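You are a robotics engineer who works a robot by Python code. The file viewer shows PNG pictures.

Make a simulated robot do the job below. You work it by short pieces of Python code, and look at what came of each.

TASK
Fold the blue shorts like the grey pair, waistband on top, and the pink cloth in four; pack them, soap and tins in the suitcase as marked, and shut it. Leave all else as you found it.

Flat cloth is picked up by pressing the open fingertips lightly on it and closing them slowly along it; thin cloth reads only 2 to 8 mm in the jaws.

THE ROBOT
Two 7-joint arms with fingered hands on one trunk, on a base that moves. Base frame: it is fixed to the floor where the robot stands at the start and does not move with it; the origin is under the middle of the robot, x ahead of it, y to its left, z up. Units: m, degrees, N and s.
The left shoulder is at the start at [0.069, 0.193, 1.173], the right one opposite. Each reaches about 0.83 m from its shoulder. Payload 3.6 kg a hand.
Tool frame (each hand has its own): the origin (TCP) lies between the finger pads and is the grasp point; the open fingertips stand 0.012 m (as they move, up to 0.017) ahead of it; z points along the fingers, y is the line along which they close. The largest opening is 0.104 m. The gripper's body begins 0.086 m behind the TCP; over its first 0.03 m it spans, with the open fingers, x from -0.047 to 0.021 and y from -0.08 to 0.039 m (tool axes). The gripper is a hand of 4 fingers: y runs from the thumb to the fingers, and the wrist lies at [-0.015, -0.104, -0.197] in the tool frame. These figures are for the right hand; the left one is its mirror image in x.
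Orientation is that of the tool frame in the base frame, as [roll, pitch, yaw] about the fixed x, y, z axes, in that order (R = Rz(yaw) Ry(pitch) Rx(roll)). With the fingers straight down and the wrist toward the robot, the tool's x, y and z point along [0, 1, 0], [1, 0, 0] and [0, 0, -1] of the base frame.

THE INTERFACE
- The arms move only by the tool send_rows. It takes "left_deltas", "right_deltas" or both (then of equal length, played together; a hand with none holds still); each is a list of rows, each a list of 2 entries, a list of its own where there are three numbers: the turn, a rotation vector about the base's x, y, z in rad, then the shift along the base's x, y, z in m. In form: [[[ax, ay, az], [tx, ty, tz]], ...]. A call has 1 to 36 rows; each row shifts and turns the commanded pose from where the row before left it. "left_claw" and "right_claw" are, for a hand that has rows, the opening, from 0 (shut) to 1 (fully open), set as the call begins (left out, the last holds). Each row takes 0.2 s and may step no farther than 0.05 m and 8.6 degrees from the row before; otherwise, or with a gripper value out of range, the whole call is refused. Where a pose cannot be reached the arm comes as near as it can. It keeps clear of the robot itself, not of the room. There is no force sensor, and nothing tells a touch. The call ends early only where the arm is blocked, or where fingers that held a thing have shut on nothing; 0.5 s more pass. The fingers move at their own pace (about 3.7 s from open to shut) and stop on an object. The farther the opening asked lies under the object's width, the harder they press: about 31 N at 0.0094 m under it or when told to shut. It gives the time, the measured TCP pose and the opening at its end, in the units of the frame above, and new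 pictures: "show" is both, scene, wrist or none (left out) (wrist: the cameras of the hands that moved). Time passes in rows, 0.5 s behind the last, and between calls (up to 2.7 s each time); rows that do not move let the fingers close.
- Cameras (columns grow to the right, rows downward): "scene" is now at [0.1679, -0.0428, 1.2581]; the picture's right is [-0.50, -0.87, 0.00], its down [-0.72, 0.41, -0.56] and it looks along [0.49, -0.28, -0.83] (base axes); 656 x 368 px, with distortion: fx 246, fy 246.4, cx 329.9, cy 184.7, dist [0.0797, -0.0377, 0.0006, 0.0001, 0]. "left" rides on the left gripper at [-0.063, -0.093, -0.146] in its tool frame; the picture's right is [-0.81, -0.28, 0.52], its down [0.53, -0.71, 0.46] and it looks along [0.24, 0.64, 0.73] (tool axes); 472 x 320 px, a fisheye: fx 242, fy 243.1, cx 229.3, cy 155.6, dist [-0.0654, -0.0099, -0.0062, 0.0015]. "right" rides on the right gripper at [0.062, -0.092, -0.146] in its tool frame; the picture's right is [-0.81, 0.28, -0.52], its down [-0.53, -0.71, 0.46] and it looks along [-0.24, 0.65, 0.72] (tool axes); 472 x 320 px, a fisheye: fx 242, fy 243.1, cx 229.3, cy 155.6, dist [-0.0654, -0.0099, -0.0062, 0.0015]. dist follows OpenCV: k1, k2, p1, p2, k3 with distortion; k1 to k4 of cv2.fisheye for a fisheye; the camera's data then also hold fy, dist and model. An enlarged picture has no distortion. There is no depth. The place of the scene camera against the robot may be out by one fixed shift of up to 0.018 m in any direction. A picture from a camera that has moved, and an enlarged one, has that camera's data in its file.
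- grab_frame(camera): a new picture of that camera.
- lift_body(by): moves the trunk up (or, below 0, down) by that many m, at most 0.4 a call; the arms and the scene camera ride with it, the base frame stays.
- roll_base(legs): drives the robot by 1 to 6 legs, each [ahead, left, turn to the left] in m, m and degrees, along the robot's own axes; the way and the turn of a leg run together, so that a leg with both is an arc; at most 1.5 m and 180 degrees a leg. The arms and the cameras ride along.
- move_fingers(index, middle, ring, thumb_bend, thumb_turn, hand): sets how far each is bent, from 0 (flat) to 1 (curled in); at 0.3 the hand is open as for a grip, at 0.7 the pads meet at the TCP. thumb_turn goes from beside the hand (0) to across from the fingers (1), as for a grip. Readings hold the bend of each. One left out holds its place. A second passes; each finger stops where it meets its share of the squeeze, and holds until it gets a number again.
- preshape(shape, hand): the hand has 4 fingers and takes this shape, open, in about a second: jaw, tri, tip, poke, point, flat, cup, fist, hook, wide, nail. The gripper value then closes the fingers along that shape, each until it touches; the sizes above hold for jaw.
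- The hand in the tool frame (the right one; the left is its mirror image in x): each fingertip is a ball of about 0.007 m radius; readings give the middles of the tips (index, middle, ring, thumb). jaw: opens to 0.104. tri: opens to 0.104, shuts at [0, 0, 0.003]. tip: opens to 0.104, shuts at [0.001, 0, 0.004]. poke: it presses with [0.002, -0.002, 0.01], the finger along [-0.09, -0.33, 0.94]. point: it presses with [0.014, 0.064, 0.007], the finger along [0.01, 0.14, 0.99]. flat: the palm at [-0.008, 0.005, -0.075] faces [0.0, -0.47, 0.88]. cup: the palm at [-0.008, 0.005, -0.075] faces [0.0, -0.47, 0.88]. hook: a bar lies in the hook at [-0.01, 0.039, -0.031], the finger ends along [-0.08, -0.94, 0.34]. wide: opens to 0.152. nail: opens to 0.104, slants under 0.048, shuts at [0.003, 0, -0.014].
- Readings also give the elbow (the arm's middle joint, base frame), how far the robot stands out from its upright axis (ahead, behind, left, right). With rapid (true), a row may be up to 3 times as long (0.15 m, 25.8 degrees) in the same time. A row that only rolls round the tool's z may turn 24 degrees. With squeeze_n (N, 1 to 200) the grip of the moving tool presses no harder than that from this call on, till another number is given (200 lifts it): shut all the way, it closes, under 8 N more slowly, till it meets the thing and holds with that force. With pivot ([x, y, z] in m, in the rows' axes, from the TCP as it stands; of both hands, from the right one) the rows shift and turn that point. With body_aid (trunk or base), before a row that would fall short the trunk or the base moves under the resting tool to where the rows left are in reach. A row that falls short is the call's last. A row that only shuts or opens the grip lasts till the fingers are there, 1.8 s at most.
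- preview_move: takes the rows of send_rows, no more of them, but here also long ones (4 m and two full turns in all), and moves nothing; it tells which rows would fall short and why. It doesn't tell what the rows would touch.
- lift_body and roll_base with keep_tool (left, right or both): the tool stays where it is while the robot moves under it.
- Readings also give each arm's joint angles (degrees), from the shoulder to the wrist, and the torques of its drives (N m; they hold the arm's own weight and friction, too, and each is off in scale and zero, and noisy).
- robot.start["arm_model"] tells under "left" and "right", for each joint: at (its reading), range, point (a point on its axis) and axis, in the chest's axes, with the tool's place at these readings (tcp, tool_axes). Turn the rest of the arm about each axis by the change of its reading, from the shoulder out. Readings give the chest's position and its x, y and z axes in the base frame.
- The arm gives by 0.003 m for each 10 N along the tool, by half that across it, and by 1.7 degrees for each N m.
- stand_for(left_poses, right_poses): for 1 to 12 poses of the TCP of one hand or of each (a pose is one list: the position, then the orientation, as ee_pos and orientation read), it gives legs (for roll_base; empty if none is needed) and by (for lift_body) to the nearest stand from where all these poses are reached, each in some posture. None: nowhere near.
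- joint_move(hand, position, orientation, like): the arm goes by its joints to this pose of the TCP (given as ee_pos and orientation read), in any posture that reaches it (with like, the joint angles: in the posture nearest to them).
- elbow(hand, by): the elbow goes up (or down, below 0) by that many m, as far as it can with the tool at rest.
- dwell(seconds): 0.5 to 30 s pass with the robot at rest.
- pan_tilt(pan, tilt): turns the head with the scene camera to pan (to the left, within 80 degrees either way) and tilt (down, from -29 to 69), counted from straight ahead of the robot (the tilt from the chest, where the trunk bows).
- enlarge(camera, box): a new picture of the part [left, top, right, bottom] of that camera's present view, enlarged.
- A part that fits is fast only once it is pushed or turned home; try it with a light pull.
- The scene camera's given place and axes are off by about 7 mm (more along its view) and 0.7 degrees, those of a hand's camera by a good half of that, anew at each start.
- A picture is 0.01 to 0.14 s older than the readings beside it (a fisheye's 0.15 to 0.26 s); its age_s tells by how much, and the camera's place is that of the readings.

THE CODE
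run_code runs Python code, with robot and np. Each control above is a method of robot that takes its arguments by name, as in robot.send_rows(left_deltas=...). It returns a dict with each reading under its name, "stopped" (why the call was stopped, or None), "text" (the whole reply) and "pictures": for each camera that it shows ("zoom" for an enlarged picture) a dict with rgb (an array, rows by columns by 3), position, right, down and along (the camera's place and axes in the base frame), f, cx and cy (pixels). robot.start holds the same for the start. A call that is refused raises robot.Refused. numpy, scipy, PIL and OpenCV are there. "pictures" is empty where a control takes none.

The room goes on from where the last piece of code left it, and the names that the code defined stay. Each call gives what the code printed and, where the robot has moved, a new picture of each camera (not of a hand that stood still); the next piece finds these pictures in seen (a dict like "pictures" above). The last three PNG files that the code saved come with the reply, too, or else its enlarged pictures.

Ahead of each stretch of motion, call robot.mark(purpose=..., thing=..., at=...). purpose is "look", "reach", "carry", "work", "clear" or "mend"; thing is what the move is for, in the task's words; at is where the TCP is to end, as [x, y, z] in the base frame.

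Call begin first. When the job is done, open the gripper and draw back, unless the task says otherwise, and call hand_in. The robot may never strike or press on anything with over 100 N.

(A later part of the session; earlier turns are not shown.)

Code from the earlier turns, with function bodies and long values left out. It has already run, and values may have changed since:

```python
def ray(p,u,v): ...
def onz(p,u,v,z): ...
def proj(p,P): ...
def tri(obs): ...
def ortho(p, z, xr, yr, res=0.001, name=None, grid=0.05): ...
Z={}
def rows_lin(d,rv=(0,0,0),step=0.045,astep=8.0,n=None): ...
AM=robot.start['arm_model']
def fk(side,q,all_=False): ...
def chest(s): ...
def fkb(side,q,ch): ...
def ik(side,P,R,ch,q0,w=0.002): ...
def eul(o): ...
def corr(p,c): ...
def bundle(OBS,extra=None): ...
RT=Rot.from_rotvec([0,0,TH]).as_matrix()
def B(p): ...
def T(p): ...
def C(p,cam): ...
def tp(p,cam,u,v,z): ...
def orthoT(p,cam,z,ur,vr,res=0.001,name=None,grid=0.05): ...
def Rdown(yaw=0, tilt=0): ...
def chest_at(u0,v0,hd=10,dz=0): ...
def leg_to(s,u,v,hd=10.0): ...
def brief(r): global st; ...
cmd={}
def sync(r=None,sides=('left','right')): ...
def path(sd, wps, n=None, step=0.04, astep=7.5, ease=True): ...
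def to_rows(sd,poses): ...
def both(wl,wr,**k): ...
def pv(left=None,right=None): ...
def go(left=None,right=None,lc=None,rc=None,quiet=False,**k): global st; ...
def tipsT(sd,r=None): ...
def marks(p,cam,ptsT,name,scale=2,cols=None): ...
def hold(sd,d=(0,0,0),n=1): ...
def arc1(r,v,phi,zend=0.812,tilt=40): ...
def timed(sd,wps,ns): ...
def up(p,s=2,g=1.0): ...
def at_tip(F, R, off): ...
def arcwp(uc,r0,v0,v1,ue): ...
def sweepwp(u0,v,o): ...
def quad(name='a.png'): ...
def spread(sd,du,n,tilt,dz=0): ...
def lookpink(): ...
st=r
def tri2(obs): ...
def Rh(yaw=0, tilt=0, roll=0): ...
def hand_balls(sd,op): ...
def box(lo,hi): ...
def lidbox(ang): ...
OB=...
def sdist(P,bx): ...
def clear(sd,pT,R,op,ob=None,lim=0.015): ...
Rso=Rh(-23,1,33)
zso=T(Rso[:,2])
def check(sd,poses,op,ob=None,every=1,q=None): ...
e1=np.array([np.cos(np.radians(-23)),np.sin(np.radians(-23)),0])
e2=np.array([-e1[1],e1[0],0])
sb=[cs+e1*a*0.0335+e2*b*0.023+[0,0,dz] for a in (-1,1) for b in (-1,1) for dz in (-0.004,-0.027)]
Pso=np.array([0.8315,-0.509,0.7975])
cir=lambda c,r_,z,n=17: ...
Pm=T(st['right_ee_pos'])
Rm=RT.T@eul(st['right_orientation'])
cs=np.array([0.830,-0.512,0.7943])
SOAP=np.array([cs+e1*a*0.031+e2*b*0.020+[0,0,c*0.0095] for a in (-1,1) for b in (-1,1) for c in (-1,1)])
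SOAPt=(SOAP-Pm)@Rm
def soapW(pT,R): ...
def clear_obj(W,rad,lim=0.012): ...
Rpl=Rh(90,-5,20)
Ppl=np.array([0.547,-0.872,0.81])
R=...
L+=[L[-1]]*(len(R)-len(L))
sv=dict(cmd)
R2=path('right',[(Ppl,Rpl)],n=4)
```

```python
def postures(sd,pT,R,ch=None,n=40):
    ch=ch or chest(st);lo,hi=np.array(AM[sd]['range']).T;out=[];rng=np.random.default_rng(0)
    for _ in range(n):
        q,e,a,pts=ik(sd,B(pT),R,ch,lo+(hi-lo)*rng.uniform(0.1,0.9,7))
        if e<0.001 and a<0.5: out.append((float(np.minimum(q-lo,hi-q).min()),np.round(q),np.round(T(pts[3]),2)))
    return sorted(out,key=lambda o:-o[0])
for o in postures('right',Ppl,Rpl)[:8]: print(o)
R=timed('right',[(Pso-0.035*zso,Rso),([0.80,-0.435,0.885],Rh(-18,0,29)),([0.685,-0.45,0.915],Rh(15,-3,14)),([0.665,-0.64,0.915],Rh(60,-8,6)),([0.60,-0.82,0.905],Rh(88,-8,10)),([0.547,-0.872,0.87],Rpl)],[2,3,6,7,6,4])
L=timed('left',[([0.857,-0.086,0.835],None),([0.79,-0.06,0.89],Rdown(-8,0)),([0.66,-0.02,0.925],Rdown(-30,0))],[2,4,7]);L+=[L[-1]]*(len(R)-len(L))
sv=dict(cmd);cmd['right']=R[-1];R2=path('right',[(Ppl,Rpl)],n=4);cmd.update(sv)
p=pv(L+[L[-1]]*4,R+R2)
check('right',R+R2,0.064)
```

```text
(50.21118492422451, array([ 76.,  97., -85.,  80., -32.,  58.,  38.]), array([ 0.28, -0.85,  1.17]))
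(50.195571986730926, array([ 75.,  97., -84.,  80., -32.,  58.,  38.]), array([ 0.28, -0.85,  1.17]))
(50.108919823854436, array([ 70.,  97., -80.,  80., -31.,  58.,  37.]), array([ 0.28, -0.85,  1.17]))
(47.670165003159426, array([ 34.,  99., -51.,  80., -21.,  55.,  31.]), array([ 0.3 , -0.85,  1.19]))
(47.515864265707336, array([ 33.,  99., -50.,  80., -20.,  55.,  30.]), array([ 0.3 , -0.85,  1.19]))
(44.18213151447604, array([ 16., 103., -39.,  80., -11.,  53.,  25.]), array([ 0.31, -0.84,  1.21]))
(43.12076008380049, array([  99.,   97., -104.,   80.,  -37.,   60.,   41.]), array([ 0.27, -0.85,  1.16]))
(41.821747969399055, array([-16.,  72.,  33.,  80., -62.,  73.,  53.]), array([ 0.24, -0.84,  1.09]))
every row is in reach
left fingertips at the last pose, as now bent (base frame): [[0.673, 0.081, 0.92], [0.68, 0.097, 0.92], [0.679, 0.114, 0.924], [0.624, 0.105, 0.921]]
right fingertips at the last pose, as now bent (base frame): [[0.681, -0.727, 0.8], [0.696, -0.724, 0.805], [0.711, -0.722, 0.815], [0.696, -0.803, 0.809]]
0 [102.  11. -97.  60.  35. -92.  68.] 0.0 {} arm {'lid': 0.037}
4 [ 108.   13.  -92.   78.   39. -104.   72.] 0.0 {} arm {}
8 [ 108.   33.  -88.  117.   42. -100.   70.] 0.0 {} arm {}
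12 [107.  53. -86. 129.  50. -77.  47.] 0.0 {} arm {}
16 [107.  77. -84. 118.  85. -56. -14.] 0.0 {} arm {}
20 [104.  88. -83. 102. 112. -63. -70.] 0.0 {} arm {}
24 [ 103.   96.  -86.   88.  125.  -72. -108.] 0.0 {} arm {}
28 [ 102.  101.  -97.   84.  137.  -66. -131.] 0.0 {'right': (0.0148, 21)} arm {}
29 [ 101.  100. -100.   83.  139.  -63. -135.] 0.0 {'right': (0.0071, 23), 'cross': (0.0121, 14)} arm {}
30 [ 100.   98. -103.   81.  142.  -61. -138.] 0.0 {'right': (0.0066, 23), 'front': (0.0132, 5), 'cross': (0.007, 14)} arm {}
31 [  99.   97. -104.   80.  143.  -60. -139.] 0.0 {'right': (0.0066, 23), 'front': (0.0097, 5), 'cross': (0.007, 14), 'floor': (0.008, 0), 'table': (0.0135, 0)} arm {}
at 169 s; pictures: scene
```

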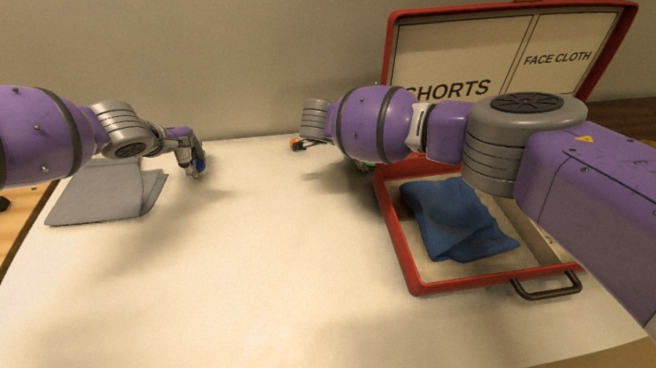

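```python
robot.mark(purpose='carry',thing='soap, to the TOILETRIES compartment',at=list(B(Ppl)))
r=go(L,R,show='both')
fr=r['pictures']['right']
Z['h2']=robot.enlarge(camera='right',box=[110,100,330,320])['pictures']['zoom']
cor=[[0.502,-0.933,0.786],[0.589,-0.933,0.786],[0.589,-0.764,0.786],[0.502,-0.764,0.786],[0.591,-0.762,0.832],[0.502,-0.762,0.832],[0.499,-0.80,0.853],[0.499,-0.9,0.853],[0.591,-0.933,0.832],[0.591,-0.85,0.832]]
marks(Z['h2'],'right',cor+list(soapW(T(r['right_ee_pos']),cmd['right'][1])),'a.png',cols=[(0,255,255)]*10+[(255,255,0)]*8)
Z['t']=robot.enlarge(camera='scene',box=[500,170,656,300])['pictures']['zoom'];marks(Z['t'],'scene',cor,'b.png');
```

```text
left T [ 0.66   -0.0203  0.9237] err mm [-0.  -0.3 -1.3] deg [-0.  -0.   0.1] open 0.0366 bend [0.58, 0.57, 0.63, 0.55, 1.0]
   q [-28.9, 91.0, 48.6, 118.7, 86.3, -45.1, -0.1] tau [10.18, 4.66, 5.91, 0.5, 0.07, 0.7, 0.11] elbow [0.3159 0.1616 1.162 ] tips [[-0.0058, 0.0234, 0.0044], [0.0113, 0.0239, 0.0038], [0.0268, 0.0164, 0.0007], [-0.0006, -0.0309, 0.0027]]
right T [ 0.5471 -0.8726  0.8685] err mm [ 0.1 -0.6 -1.5] deg [-0.2  0.1 -0.1] open 0.064 bend [0.46, 0.45, 0.47, 0.45, 0.99]
   q [103.2, 102.0, -96.9, 84.9, 135.4, -66.8, -129.8] tau [3.49, 3.57, 6.19, 0.19, 0.9, 0.07, 0.16] elbow [ 0.2447 -0.8464  1.17  ] tips [[0.0062, 0.0386, 0.0041], [-0.0111, 0.039, 0.0041], [-0.0265, 0.0377, -0.0006], [0.0011, -0.0398, 0.0029]]
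t 175.4
at 175 s; pictures: scene, right, left, a.png, b.png
```

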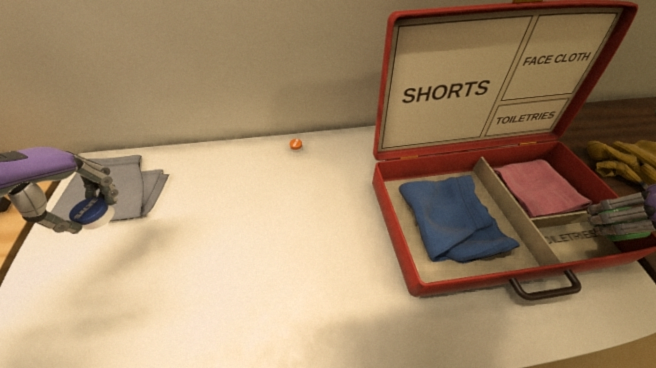

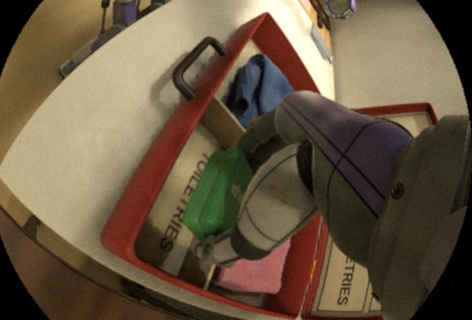

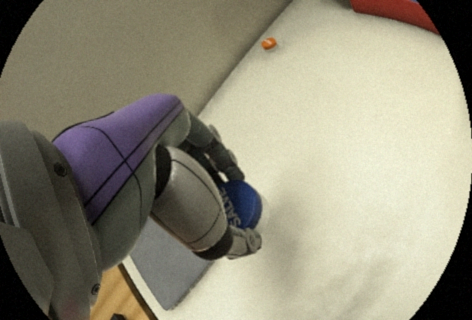

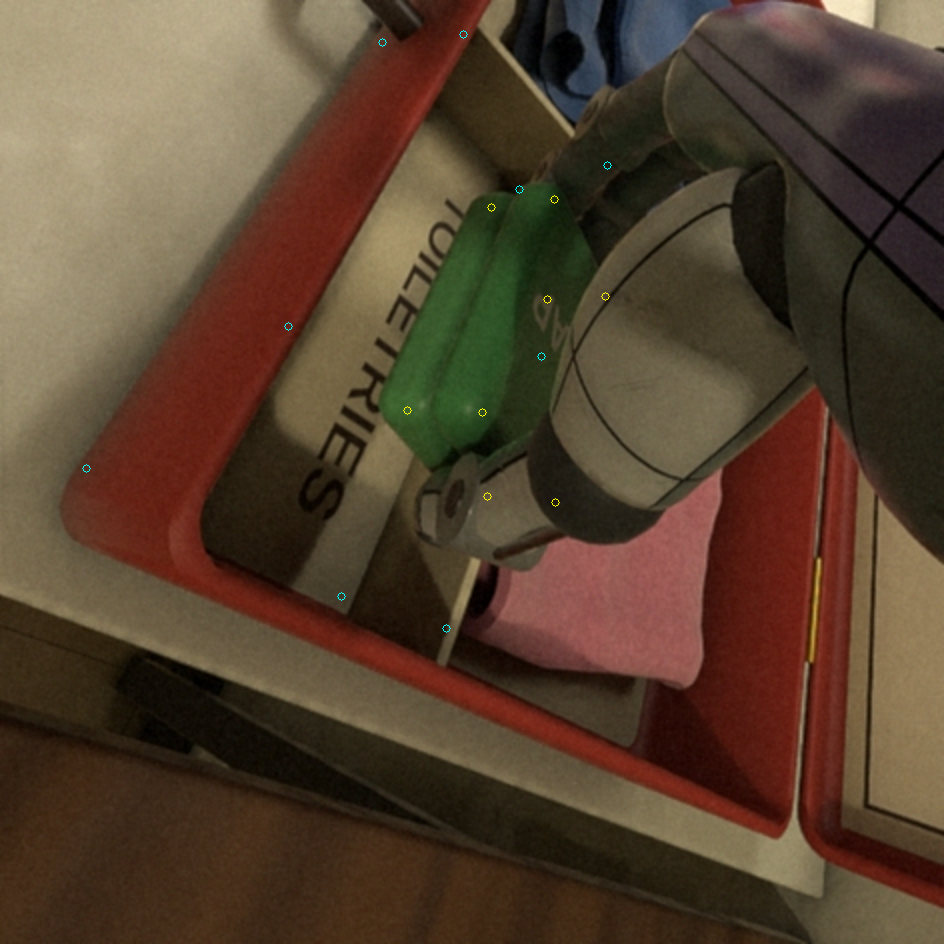

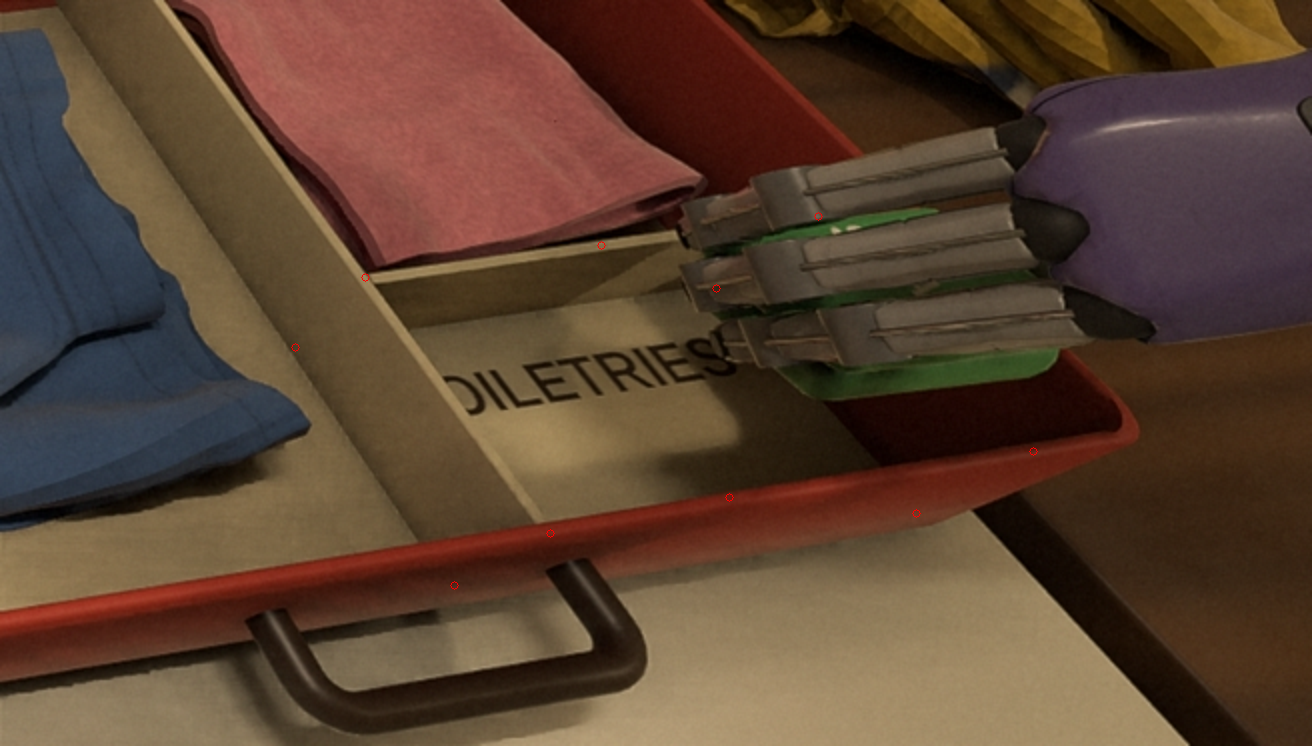

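```python
Ppl2=Ppl+[0.001,-0.001,0.0005]
r=go(right=path('right',[(Ppl2,Rpl)],n=5))
if np.abs(np.array(r['right_ee_pos'])-cmd['right'][0]).max()<0.003:
    r=robot.move_fingers(index=0.415,middle=0.415,ring=0.415,thumb_bend=0.425,hand='right');st=r
    print(r['right_bend'],r['right_opening'],tipsT('right'))
Z['h2']=robot.enlarge(camera='right',box=[130,110,320,310])['pictures']['zoom'];up(Z['h2'],2,0.6).save('a.png')
Z['t']=robot.enlarge(camera='scene',box=[530,190,656,280])['pictures']['zoom'];up(Z['t'],1,0.7).save('b.png')
```

```text
right T [ 0.5482 -0.8727  0.8096] err mm [ 0.2  0.3 -1.4] deg [-0.1  0.1 -0.2] open 0.064 bend [0.46, 0.45, 0.47, 0.45, 0.99]
   q [99.7, 96.6, -105.0, 79.7, 143.0, -59.4, -139.2] tau [4.32, 3.99, 5.13, -0.22, 0.78, -0.07, 0.2] elbow [ 0.2707 -0.8489  1.159 ] tips [[0.0062, 0.0386, 0.0041], [-0.0111, 0.039, 0.0041], [-0.0265, 0.0377, -0.0006], [0.0011, -0.0398, 0.0029]]
t 176.8
[0.41, 0.41, 0.41, 0.42, 1.0] 0.0747 [[ 0.5454 -0.8278  0.8004]
 [ 0.5609 -0.8287  0.8067]
 [ 0.5762 -0.8273  0.8158]
 [ 0.5494 -0.9173  0.8119]]
at 178 s; pictures: scene, right, a.png, b.png
```

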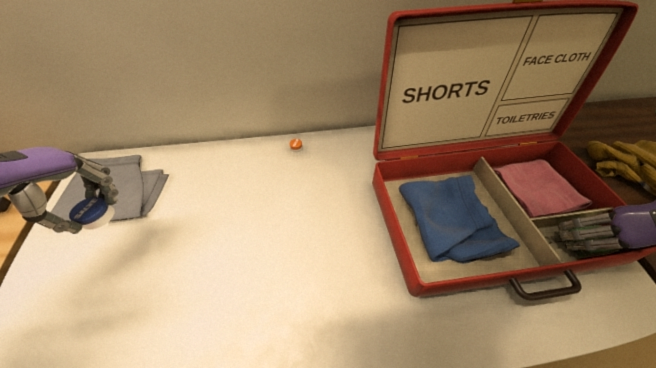

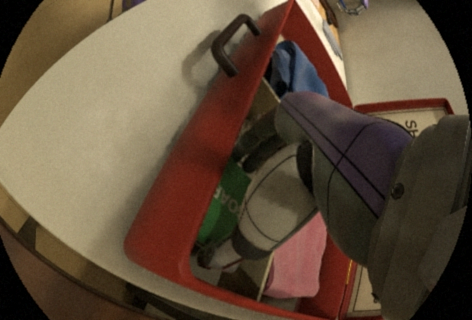

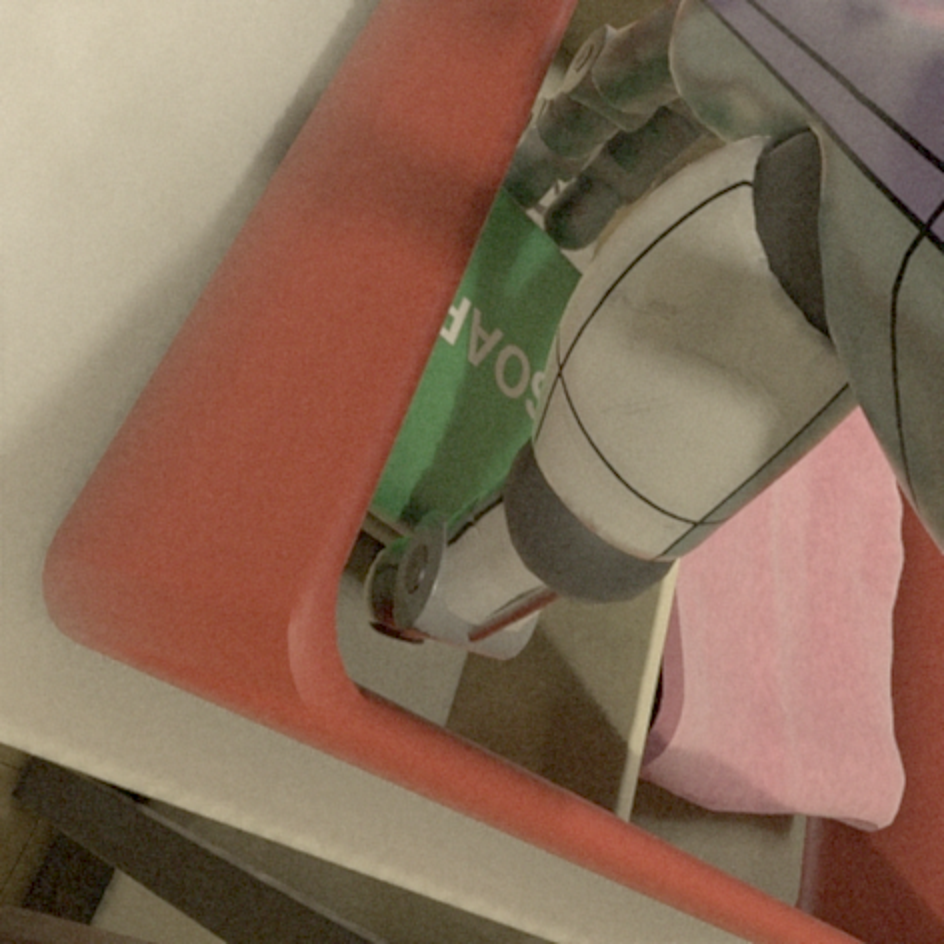

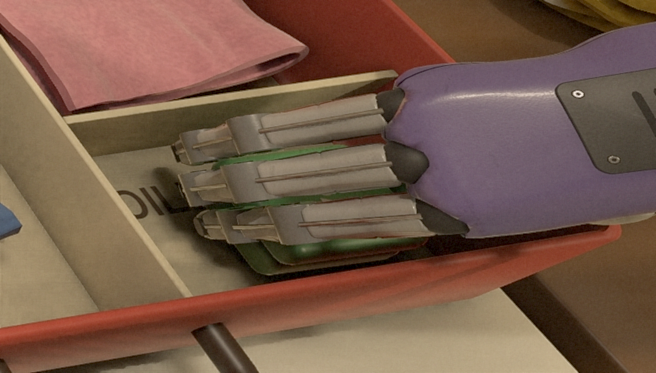

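```python
robot.mark(purpose='work',thing='soap: push it to the end of TOILETRIES',at=list(B([0.55,-0.89,0.83])))
of=[-0.0025,0.045,0.004]
Ra=Rh(90,-28,12);Rb=Rh(90,-45,7)
w=[(at_tip([0.551,-0.828,0.803],Ra,of),Ra),(at_tip([0.549,-0.834,0.802],Rb,of),Rb),(at_tip([0.549,-0.857,0.802],Rb,of),Rb),(at_tip([0.548,-0.845,0.83],Rb,of),Rb),([0.565,-0.84,0.905],Rh(86,-28,4))]
R=timed('right',w,[4,3,3,2,3])
p=pv(None,R);check('right',R,0.075)
```

```text
every row is in reach
right fingertips at the last pose, as now bent (base frame): [[0.694, -0.692, 0.878], [0.711, -0.69, 0.879], [0.728, -0.686, 0.884], [0.707, -0.769, 0.921]]
0 [  99.   99. -101.   87.  132.  -55. -129.] 0.0 {'right': (0.0065, 23), 'front': (0.0123, 5), 'cross': (0.006, 14), 'floor': (0.0082, 0), 'table': (0.0137, 0)} arm {}
1 [  98.  100.  -98.   93.  121.  -53. -118.] 0.0 {'right': (0.0112, 23), 'front': (0.0137, 5), 'cross': (0.0062, 14), 'floor': (0.0082, 0), 'table': (0.0137, 0)} arm {}
2 [  97.  101.  -95.   99.  110.  -51. -106.] 0.0 {'cross': (0.0063, 14), 'floor': (0.0081, 0), 'table': (0.0136, 0)} arm {}
3 [ 96. 101. -93. 103.  99. -52. -94.] 0.0 {'cross': (0.0059, 16), 'floor': (0.008, 0), 'table': (0.0135, 0)} arm {}
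4 [ 95. 100. -92. 107.  89. -55. -84.] 0.0 {'cross': (0.0054, 17), 'floor': (0.0085, 0), 'table': (0.014, 0)} arm {}
5 [ 95.  99. -91. 111.  80. -58. -75.] 0.0 {'cross': (0.0043, 17), 'floor': (0.009, 0), 'table': (0.0145, 0)} arm {}
6 [ 95.  97. -91. 113.  72. -63. -67.] 0.0 {'cross': (0.0036, 17), 'floor': (0.0078, 0), 'table': (0.0133, 0)} arm {}
7 [ 95.  97. -91. 112.  72. -62. -69.] 0.0 {'cross': (0.0036, 17), 'floor': (0.0078, 0), 'table': (0.0133, 0)} arm {}
8 [ 95.  98. -91. 110.  74. -62. -71.] 0.0 {'right': (0.0149, 21), 'cross': (0.0036, 17), 'floor': (0.0078, 0), 'table': (0.0133, 0)} arm {}
9 [ 95.  98. -91. 109.  74. -61. -72.] 0.0 {'right': (0.0101, 21), 'cross': (0.0036, 17), 'floor': (0.0078, 0), 'table': (0.0133, 0)} arm {}
10 [ 95.  98. -90. 111.  75. -63. -72.] 0.0 {'cross': (0.005, 17)} arm {}
11 [ 97. 100. -88. 113.  75. -67. -71.] 0.0 {'cross': (0.0091, 14)} arm {}
12 [ 99. 100. -86. 111.  84. -69. -76.] 0.0 {} arm {}
at 178 s; pictures: scene
```

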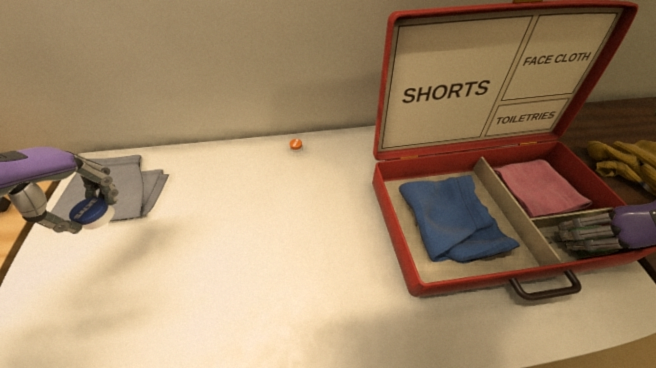

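```python
print(len(R) if R is not None else None)
print(brief(st) if False else '')
print(OB)
```

```text
15

{'lid': (array([ 0.8064, -0.721 ,  0.9809]), array([0.134, 0.219, 0.014]), array([[ 0.2147,  0.    ,  0.9767],
       [ 0.    , -1.    ,  0.    ],
       [ 0.9767,  0.    , -0.2147]])), 'left': (array([ 0.6285, -0.505 ,  0.8165]), array([0.1335, 0.003 , 0.0365]), array([[1., 0., 0.],
       [0., 1., 0.],
       [0., 0., 1.]])), 'right': (array([ 0.6285, -0.9365,  0.8165]), array([0.1335, 0.0035, 0.0365]), array([[1., 0., 0.],
       [0., 1., 0.],
       [0., 0., 1.]])), 'front': (array([ 0.4985, -0.721 ,  0.8165]), array([0.0035, 0.219 , 0.0365]), array([[1., 0., 0.],
       [0., 1., 0.],
       [0., 0., 1.]])), 'back': (array([ 0.759 , -0.721 ,  0.8165]), array([0.003 , 0.219 , 0.0365]), array([[1., 0., 0.],
       [0., 1., 0.],
       [0., 0., 1.]])), 'div': (array([ 0.6285, -0.762 ,  0.806 ]), array([0.1285, 0.002 , 0.026 ]), array([[1., 0., 0.],
       [0., 1., 0.],
       [0., 0., 1.]])), 'cross': (array([ 0.591 , -0.8485,  0.806 ]), array([0.002 , 0.0845, 0.026 ]), array([[1., 0., 0.],
       [0., 1., 0.],
       [0., 0., 1.]])), 'floor': (array([ 0.6285, -0.72  ,  0.743 ]), array([0.1285, 0.215 , 0.043 ]), array([[1., 0., 0.],
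       [0., 1., 0.],
       [0., 0., 1.]])), 'table': (array([ 0.6675, -0.3625,  0.7402]), array([0.2925, 0.5875, 0.0403]), array([[1., 0., 0.],
       [0., 1., 0.],
       [0., 0., 1.]])), 'wall': (array([1.0325, 0.    , 1.    ]), array([0.0675, 2.    , 1.    ]), array([[1., 0., 0.],
       [0., 1., 0.],
       [0., 0., 1.]]))}
at 178 s; pictures: none, as the robot has not moved
```

```python
for p,r_ in R: print(np.round(T(p),3))
a=robot.grab_frame(camera='scene');b=robot.grab_frame(camera='right');c=robot.grab_frame(camera='left')
up(a['pictures']['scene'],2,0.8).save('s.png');up(b['pictures']['right'],2,0.8).save('r.png');up(c['pictures']['left'],2,0.8).save('l.png')
print(tipsT('right'))
```

```text
[ 0.547 -0.871  0.815]
[ 0.545 -0.869  0.819]
[ 0.544 -0.867  0.823]
[ 0.543 -0.866  0.827]
[ 0.543 -0.865  0.831]
[ 0.542 -0.863  0.834]
[ 0.542 -0.863  0.836]
[ 0.542 -0.869  0.836]
[ 0.542 -0.88   0.836]
[ 0.542 -0.886  0.836]
[ 0.542 -0.882  0.847]
[ 0.541 -0.874  0.864]
[ 0.545 -0.865  0.878]
[ 0.553 -0.854  0.892]
[ 0.565 -0.84   0.905]
[[ 0.5454 -0.8278  0.8004]
 [ 0.5609 -0.8287  0.8067]
 [ 0.5762 -0.8273  0.8158]
 [ 0.5494 -0.9173  0.8119]]
at 178 s; pictures: s.png, r.png, l.png
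```

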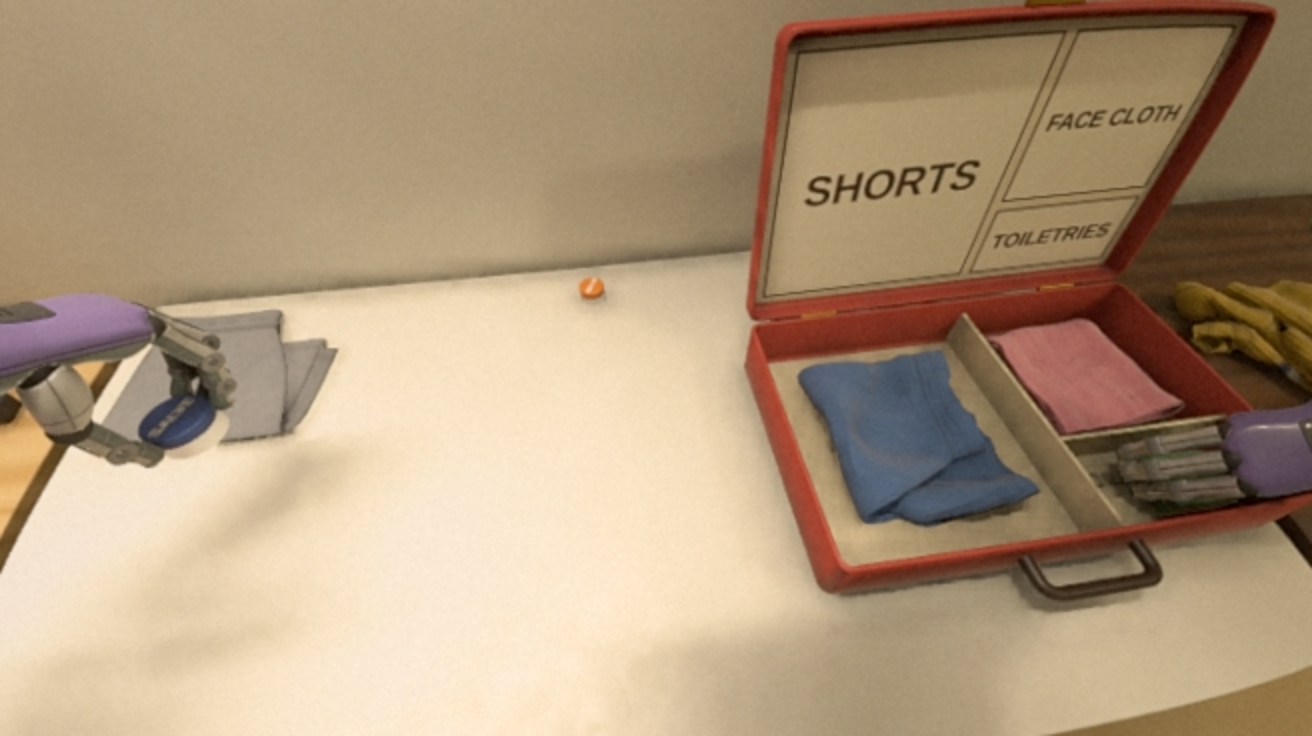

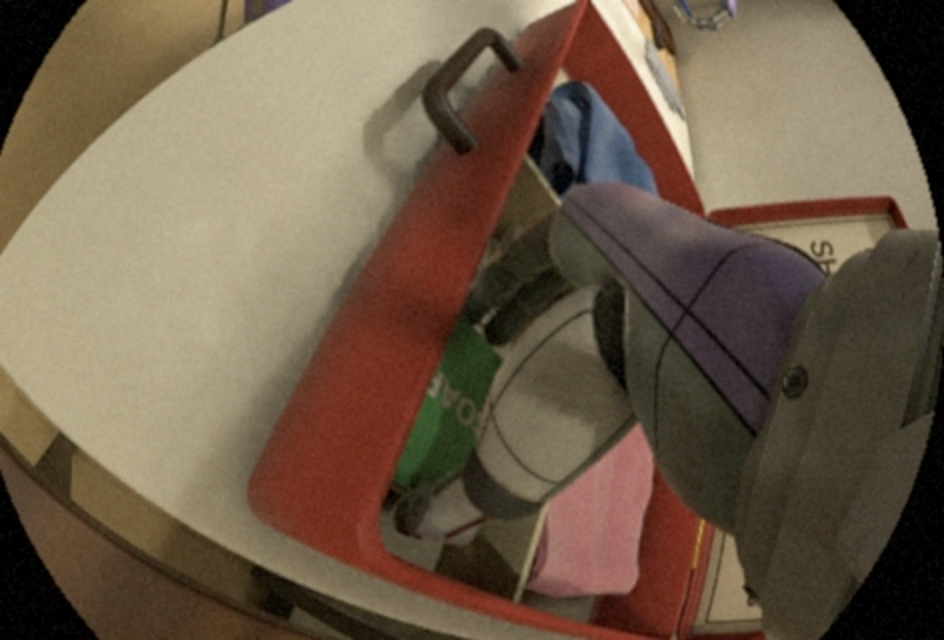

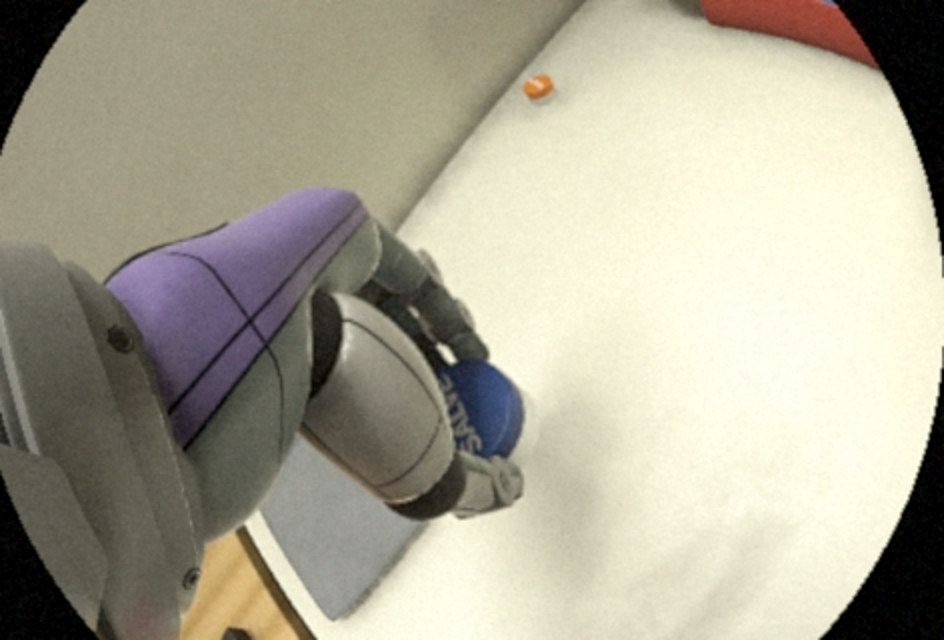

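```python
robot.mark(purpose='work',thing='soap',at=[float(x) for x in B([0.565,-0.84,0.905])])
r=go(right=R)
z=robot.enlarge(camera='scene',box=[500,170,656,290])
up(z['pictures']['zoom'],1,0.8).save('z.png')
```

```text
right T [ 0.5655 -0.8397  0.9033] err mm [ 0.5  0.3 -1.7] deg [ 0.   0.1 -0.2] open 0.0736 bend [0.41, 0.41, 0.41, 0.42, 1.0]
   q [96.3, 96.0, -76.6, 103.5, 98.4, -75.5, -80.1] tau [5.98, 3.96, 6.67, 0.44, 0.28, 0.14, 0.22] elbow [ 0.2789 -0.8483  1.172 ] tips [[0.0059, 0.0438, 0.0042], [-0.0108, 0.0445, 0.0031], [-0.0283, 0.0457, -0.0004], [-0.0021, -0.0445, 0.0023]]
t 181.4
at 181 s; pictures: scene, right, z.png
```

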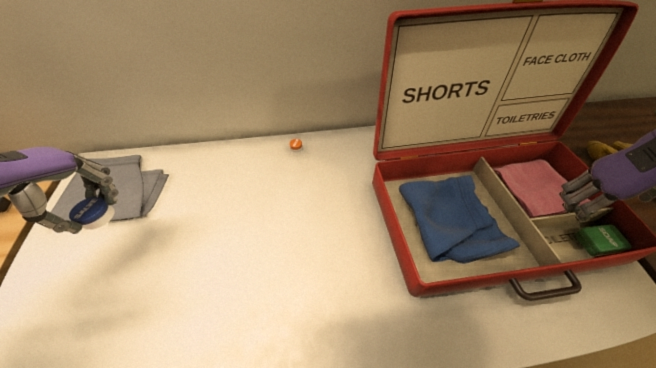

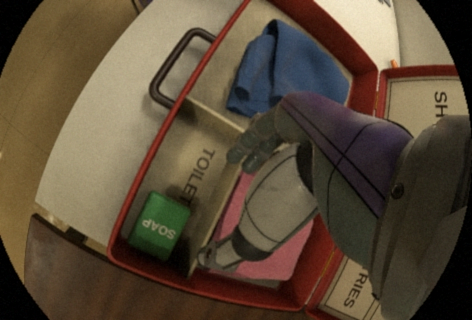

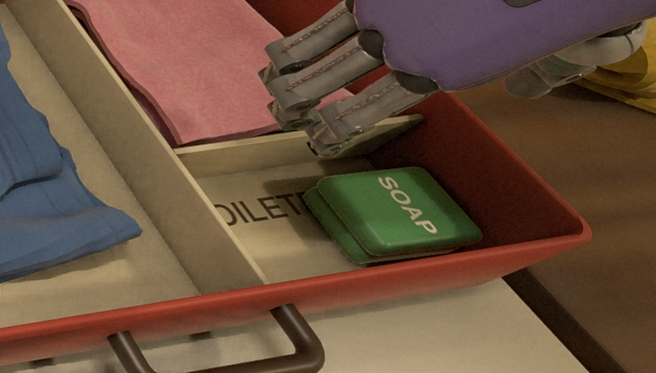

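```python
Z['soap_in']=z['pictures']['zoom'];Z['soap_r']=seen['right']
a=orthoT(Z['soap_in'],'scene',0.813,(0.47,0.63),(-0.97,-0.73),0.0004,'o1.png',0.02)
b=orthoT(seen['right'],'right',0.813,(0.47,0.63),(-0.97,-0.73),0.0004,'o2.png',0.02)
c=orthoT(seen['right'],'right',0.853,(0.44,0.80),(-0.97,-0.48),0.0007,'o3.png',0.05)
```

```text
at 181 s; pictures: o1.png, o2.png, o3.png
```

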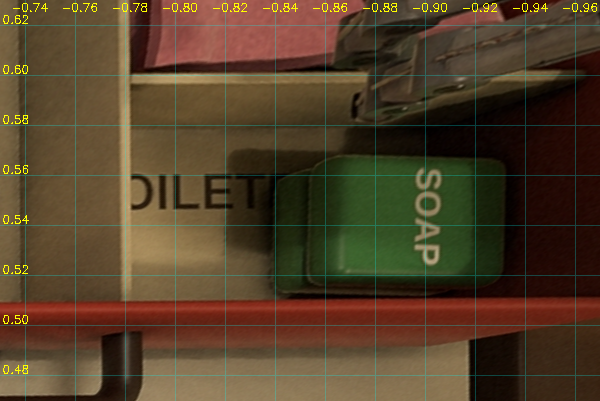

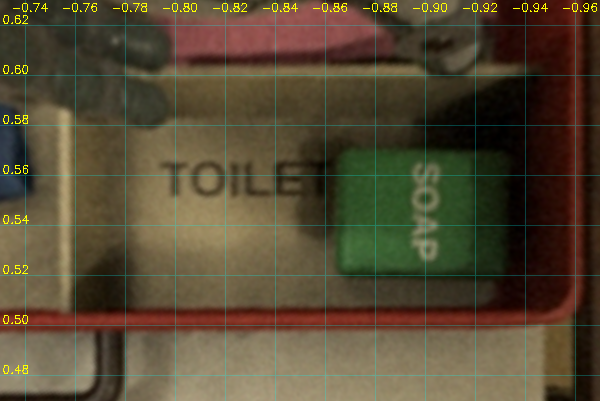

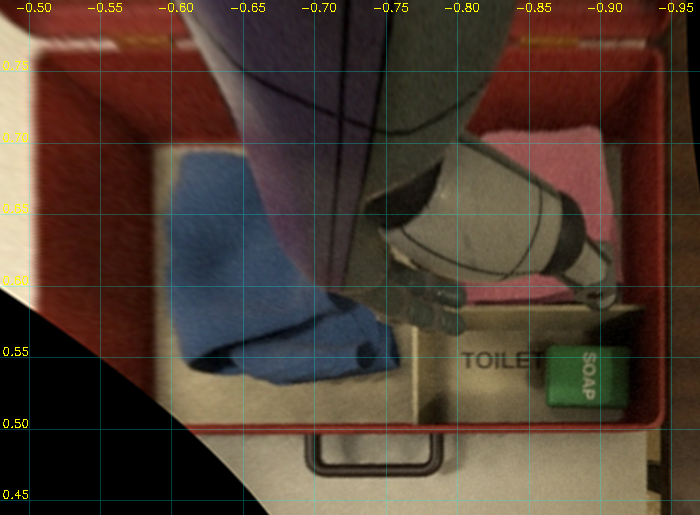

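```python
def box(u0,u1,v0,v1,z0,z1): return (np.array([(u0+u1)/2,(v0+v1)/2,(z0+z1)/2]),np.abs(np.array([u1-u0,v1-v0,z1-z0]))/2,np.eye(3))
OB['soap']=box(0.519,0.569,-0.932,-0.861,0.786,0.813)
R=path('right',[((0.60,-0.78,0.925),Rh(70,-14,0)),((0.665,-0.62,0.925),Rh(42,-4,0)),((0.72,-0.43,0.91),Rh(14,2,0)),((0.83,-0.35,0.875),Rh(2,3,0)),((0.893,-0.331,0.845),Rh(0,3,0))])
print(len(R));pv(right=R);check('right',R,0.06)
```

```text
22
every row is in reach
right fingertips at the last pose, as now bent (base frame): [[0.98, -0.158, 0.841], [0.984, -0.174, 0.842], [0.987, -0.191, 0.846], [0.894, -0.18, 0.838]]
0 [ 97.  95. -76. 102. 101. -76. -78.] 0.0 {} arm {}
4 [ 99.  90. -74. 103. 109. -70. -55.] 0.0 {} arm {}
8 [ 99.  80. -75. 117.  89. -55.  -7.] 0.0 {} arm {}
12 [ 98.  58. -76. 125.  53. -67.  47.] 0.0 {} arm {}
16 [ 98.  32. -78. 107.  37. -78.  66.] 0.0 {} arm {}
20 [ 98.  11. -79.  67.  35. -66.  62.] 0.0 {} arm {}
at 181 s; pictures: scene
```

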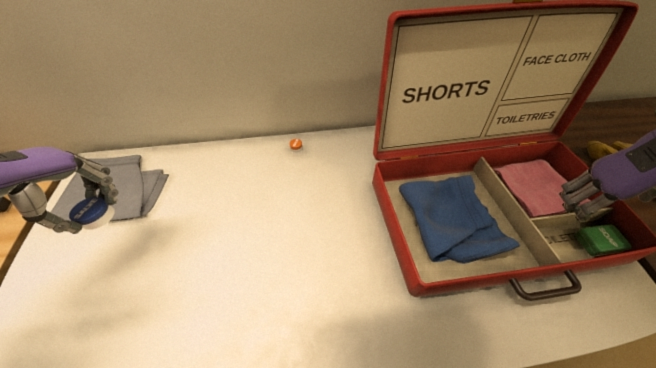

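```python
robot.mark(purpose='reach',thing='balm tin',at=[float(x) for x in B([0.905,-0.330,0.798])])
r=go(right=R,rc=0.52)
z=robot.enlarge(camera='scene',box=[240,95,370,175]);up(z['pictures']['zoom'],1,0.8).save('z.png')
g=robot.grab_frame(camera='right')['pictures']['right']
orthoT(g,'right',0.802,(0.85,0.97),(-0.40,-0.26),0.0003,'o1.png',0.02);print(tipsT('right'))
```

```text
right T [ 0.8934 -0.3308  0.8432] err mm [ 0.4  0.2 -1.8] deg [ 0.1 -0.1 -0.1] open 0.0536 bend [0.49, 0.49, 0.49, 0.5, 1.0]
   q [99.7, 8.4, -81.6, 60.7, 36.5, -62.7, 61.6] tau [18.72, -1.42, 4.99, 2.77, -0.42, 0.55, 0.26] elbow [ 0.5788 -0.5529  1.066 ] tips [[0.0056, 0.0336, 0.0049], [-0.0108, 0.0331, 0.0029], [-0.0287, 0.0356, 0.0003], [-0.0006, -0.0355, 0.0032]]
t 186.3
[[ 0.9273 -0.3252  0.8401]
 [ 0.9266 -0.3416  0.8421]
 [ 0.9289 -0.3595  0.8448]
 [ 0.8582 -0.3313  0.8381]]
at 186 s; pictures: scene, right, z.png, o1.png
```

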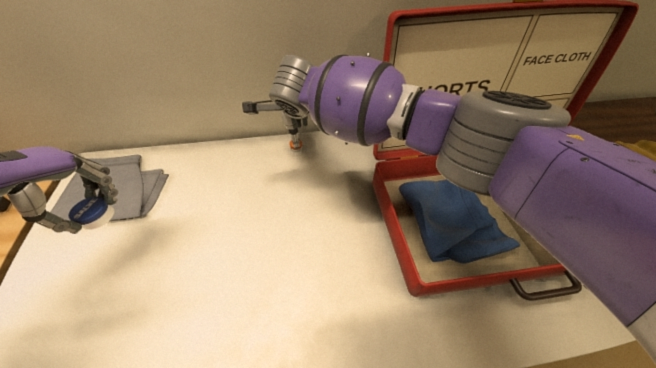

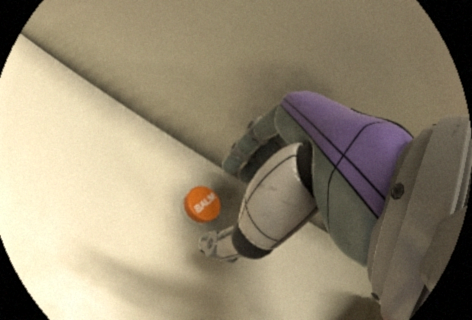

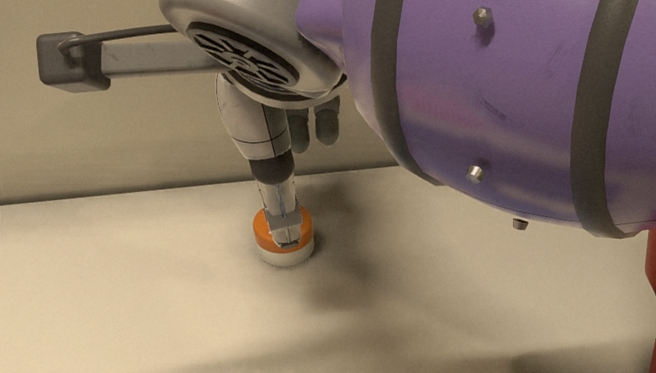

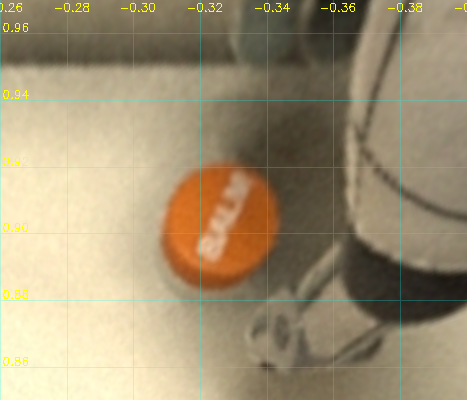

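```python
R=timed('right',[((0.9035,-0.3262,0.822),Rh(0,2,0)),((0.9045,-0.3255,0.7995),Rh(0,1,0))],[2,3])
pv(right=R);print(clear('right',(0.9045,-0.3255,0.798),Rh(0,1,0),0.054,lim=0.03))
r=go(right=R)
g=robot.grab_frame(camera='right')['pictures']['right']
orthoT(g,'right',0.802,(0.85,0.97),(-0.40,-0.26),0.0003,'o1.png',0.02);print(tipsT('right'))
```

```text
every row is in reach
right fingertips at the last pose, as now bent (base frame): [[0.98, -0.152, 0.794], [0.983, -0.168, 0.795], [0.987, -0.185, 0.798], [0.913, -0.169, 0.794]]
{'table': (0.0059, 21), 'wall': (0.0048, 3)}
right T [ 0.9046 -0.3248  0.7977] err mm [ 0.1  0.7 -1.8] deg [ 0.1  0.2 -0.1] open 0.0536 bend [0.49, 0.49, 0.49, 0.5, 1.0]
   q [96.8, 1.3, -81.0, 44.5, 38.0, -55.1, 55.7] tau [19.93, -2.05, 4.03, 3.29, -0.27, 0.45, 0.27] elbow [ 0.5736 -0.5134  1.052 ] tips [[0.0056, 0.0336, 0.0049], [-0.0108, 0.0331, 0.0029], [-0.0287, 0.0356, 0.0003], [-0.0006, -0.0355, 0.0032]]
t 187.7
[[ 0.9383 -0.3193  0.7933]
 [ 0.9378 -0.3357  0.7952]
 [ 0.9402 -0.3536  0.7978]
 [ 0.8692 -0.3254  0.794 ]]
at 188 s; pictures: scene, right, o1.png
```

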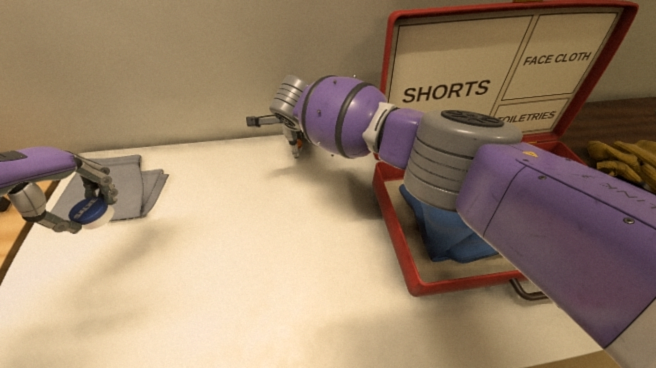

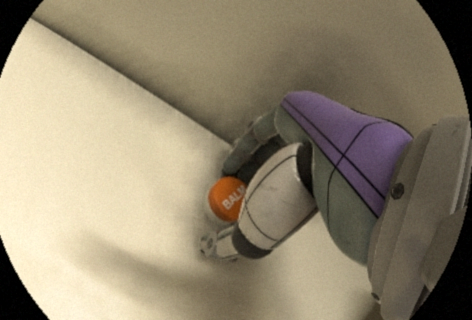

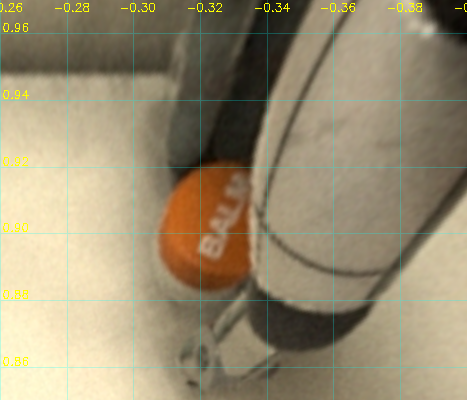

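```python
r=go(right=hold('right',n=1),rc=0.22,squeeze_n=12)
g=robot.grab_frame(camera='right')['pictures']['right']
orthoT(g,'right',0.802,(0.85,0.97),(-0.40,-0.26),0.0003,'o1.png',0.02);print(tipsT('right'));print(r['text'])
```

```text
right T [ 0.9048 -0.3251  0.7982] err mm [ 0.3  0.4 -1.3] deg [ 0.1  0.1 -0.1] open 0.0274 bend [0.6, 0.59, 0.64, 0.59, 1.0]
   q [96.9, 1.3, -81.0, 44.6, 37.9, -55.1, 55.7] tau [19.32, -2.21, 3.48, 2.55, -0.21, 0.45, 0.17] elbow [ 0.5734 -0.5144  1.052 ] tips [[0.0055, 0.0201, 0.0032], [-0.0109, 0.0211, 0.0046], [-0.0282, 0.016, 0.0006], [-0.0007, -0.0215, 0.002]]
t 189.2
[[ 0.925  -0.3196  0.7953]
 [ 0.926  -0.336   0.7939]
 [ 0.9208 -0.3533  0.7978]
 [ 0.8833 -0.3257  0.7959]]
clock: 189.2
left_ee_pos: [0.6536, 0.0946, 0.9237]
left_orientation: [180.0, 0.0, 70.1]
left_opening: 0.0366
left_shape: jaw
left_bend: [0.58, 0.57, 0.63, 0.55, 1.0]
left_fingertips: [[-0.0058, 0.0234, 0.0044], [0.0113, 0.0239, 0.0038], [0.0268, 0.0164, 0.0007], [-0.0006, -0.0309, 0.0027]]
left_joint angles: [-28.7, 91.0, 48.7, 118.8, 86.4, -45.2, -0.1]
left_joint torques: [9.42, 4.6, 5.82, 0.35, 0.1, 0.73, 0.09]
left_elbow: [0.282, 0.214, 1.162]
right_ee_pos: [0.9475, -0.163, 0.7982]
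right_orientation: [179.1, -0.1, 99.9]
right_opening: 0.0274
right_shape: jaw
right_bend: [0.6, 0.59, 0.64, 0.59, 1.0]
right_fingertips: [[0.0055, 0.0201, 0.0032], [-0.0109, 0.0211, 0.0046], [-0.0282, 0.016, 0.0006], [-0.0007, -0.0215, 0.002]]
right_joint angles: [96.9, 1.3, -81.0, 44.6, 37.9, -55.1, 55.7]
right_joint torques: [19.32, -2.21, 3.48, 2.55, -0.21, 0.45, 0.17]
right_elbow: [0.654, -0.407, 1.052]
right joints allow a turn about the tool's z of: [30.0, -40.0]
trunk travel left (down, up): [-0.397, 0.139]
robot x, y, heading: [0.2645, -0.3016, 9.7]
stands out: [0.75, 0.26, 0.57, 0.26]
chest position: [0.3194, -0.2917, 1.1728]
chest axes: [[0.8655, 0.1516, -0.4775], [-0.1726, 0.985, 0.0], [0.4703, 0.0825, 0.8786]]
head pan, tilt: [-8.1, 52.0]
at 189 s; pictures: scene, right, o1.png
```

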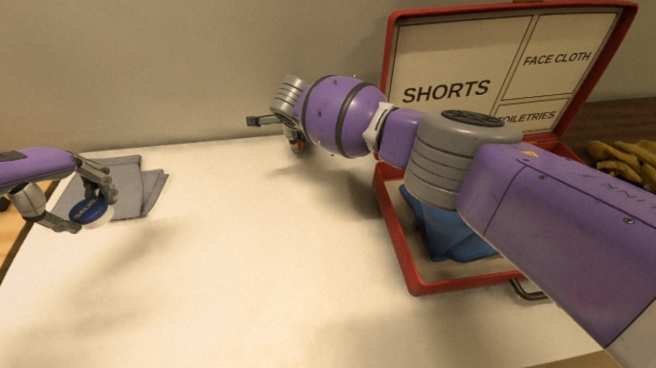

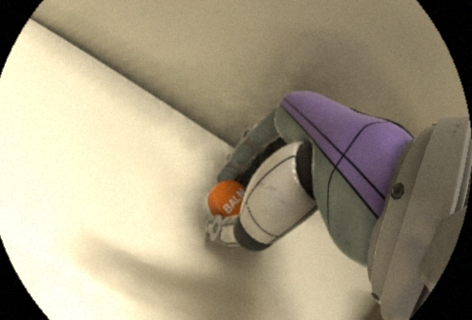

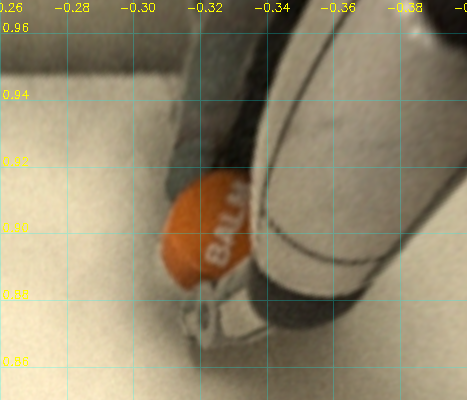

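```python
from scipy.optimize import differential_evolution
TIN={'left':dict(c=np.array([0.003,-0.004,0.008]),r=0.023,h=0.024,op=0.0366+0.012),
     'right':dict(c=np.array([-0.0024,-0.002,0.007]),r=0.017,h=0.0215,op=0.0274+0.012)}
def tin_pts(sd):
    t=TIN[sd];a=np.linspace(0,2*np.pi,24,endpoint=False)
    return np.vstack([t['c']+np.c_[t['r']*np.cos(a),t['r']*np.sin(a),np.full(24,s*t['h']/2)] for s in (-1,1)])
def cyl(W,c,r,top):
    dr=np.linalg.norm(W[:,:2]-c,axis=1)-r;dz=W[:,2]-top
    return np.where((dr>0)&(dz>0),np.hypot(dr,dz),np.maximum(dr,dz))
HB={sd:hand_balls(sd,TIN[sd]['op']) for sd in TIN};TP={sd:tin_pts(sd) for sd in TIN}
def place_eval(sd,u,v,yaw,tilt,roll,gap,other=None,det=False):
    Rm=RT.T@Rh(yaw,tilt,roll);tpn=TP[sd]@Rm.T;c=Rm@TIN[sd]['c']
    p=np.array([u-c[0],v-c[1],0.786+gap-tpn[:,2].min()])
    P,rad=HB[sd];W=p+P@Rm.T;Wt=p+tpn;d={}
    for k in ('front','div','cross','soap','lid','right'):
        d[k]=(sdist(W,OB[k])-rad).min();d['t_'+k]=sdist(Wt,OB[k]).min()
    d['floor']=(W[:,2]-rad).min()-0.786+0.003
    if other is not None:
        d['other']=(cyl(W,*other)-rad).min();d['t_other']=cyl(Wt,*other).min()
    if det: return p,{k:round(float(x),4) for k,x in d.items() if x<0.012}
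    return min(d.values())
def pair(x,first,gap,det=False):
    second='left' if first=='right' else 'right'
    a=place_eval(first,*x[:5],gap,det=det)
    b=place_eval(second,*x[5:],gap,other=(np.array(x[:2]),TIN[first]['r'],0.786+TIN[first]['h']),det=det)
    return (a,b) if det else -min(a,b)+0.00002*(abs(x[3])+abs(x[4])+abs(x[8])+abs(x[9]))
bl=[(0.52,0.57),(-0.84,-0.78),(-110,0),(-15,15),(-15,15)];br=[(0.515,0.575),(-0.845,-0.78),(-30,110),(-15,15),(-15,15)]
for first,bd in (('left',bl+br),('right',br+bl)):
    for gap in (0.002,0.008):
        s=differential_evolution(pair,bd,args=(first,gap),maxiter=45,popsize=10,seed=1,polish=False)
        print(first,gap,round(-s.fun,4),np.round(s.x,3),pair(s.x,first,gap,True))
```

```text
left 0.002 -0.0001 [  0.527  -0.811 -78.881  -1.022   0.021   0.572  -0.843   0.633  -0.081
   0.352] ((array([ 0.525 , -0.8161,  0.8083]), {'front': 0.0012, 't_front': 0.0021, 'div': 0.0008, 'soap': 0.0005}), (array([ 0.574 , -0.841 ,  0.8058]), {'cross': 0.0001, 't_cross': -0.0, 'soap': 0.0099, 't_soap': 0.001, 'floor': 0.0113, 'other': 0.0011}))
left 0.008 -0.0006 [   0.558   -0.83  -107.541   12.017  -12.418    0.521   -0.781   89.57
   -0.66    -1.227] ((array([ 0.5529, -0.8312,  0.8201]), {'div': 0.0109, 't_cross': 0.0065, 'soap': 0.001, 't_soap': 0.0052}), (array([ 0.5185, -0.779 ,  0.8122]), {'front': 0.0006, 't_front': 0.0015, 'div': -0.0001, 't_div': 0.0}))
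right 0.002 0.0011 [  0.542  -0.809 104.444  11.525   6.499   0.538  -0.809 -78.932  -6.706
  -5.742] ((array([ 0.5387, -0.809 ,  0.8093]), {'front': 0.0075, 'div': 0.0021, 'soap': 0.0033, 'floor': 0.0101}), (array([ 0.5349, -0.8141,  0.8105]), {'front': 0.0085, 't_front': 0.0118, 'div': 0.0023, 'cross': 0.0088, 'soap': 0.0017, 'floor': 0.0118, 'other': 0.0043, 't_other': 0.0021}))
right 0.008 0.0033 [  0.533  -0.812  73.037   5.101  -9.799   0.534  -0.813 -82.504  -2.944
  11.606] ((array([ 0.5319, -0.8101,  0.8153]), {'front': 0.0095, 'div': 0.0043, 'cross': 0.0054, 'soap': 0.0081}), (array([ 0.5335, -0.818 ,  0.8187]), {'t_front': 0.0074, 'div': 0.0041, 'cross': 0.0068, 'soap': 0.0039, 'other': 0.0048, 't_other': 0.0043}))
at 189 s; pictures: none, as the robot has not moved
```

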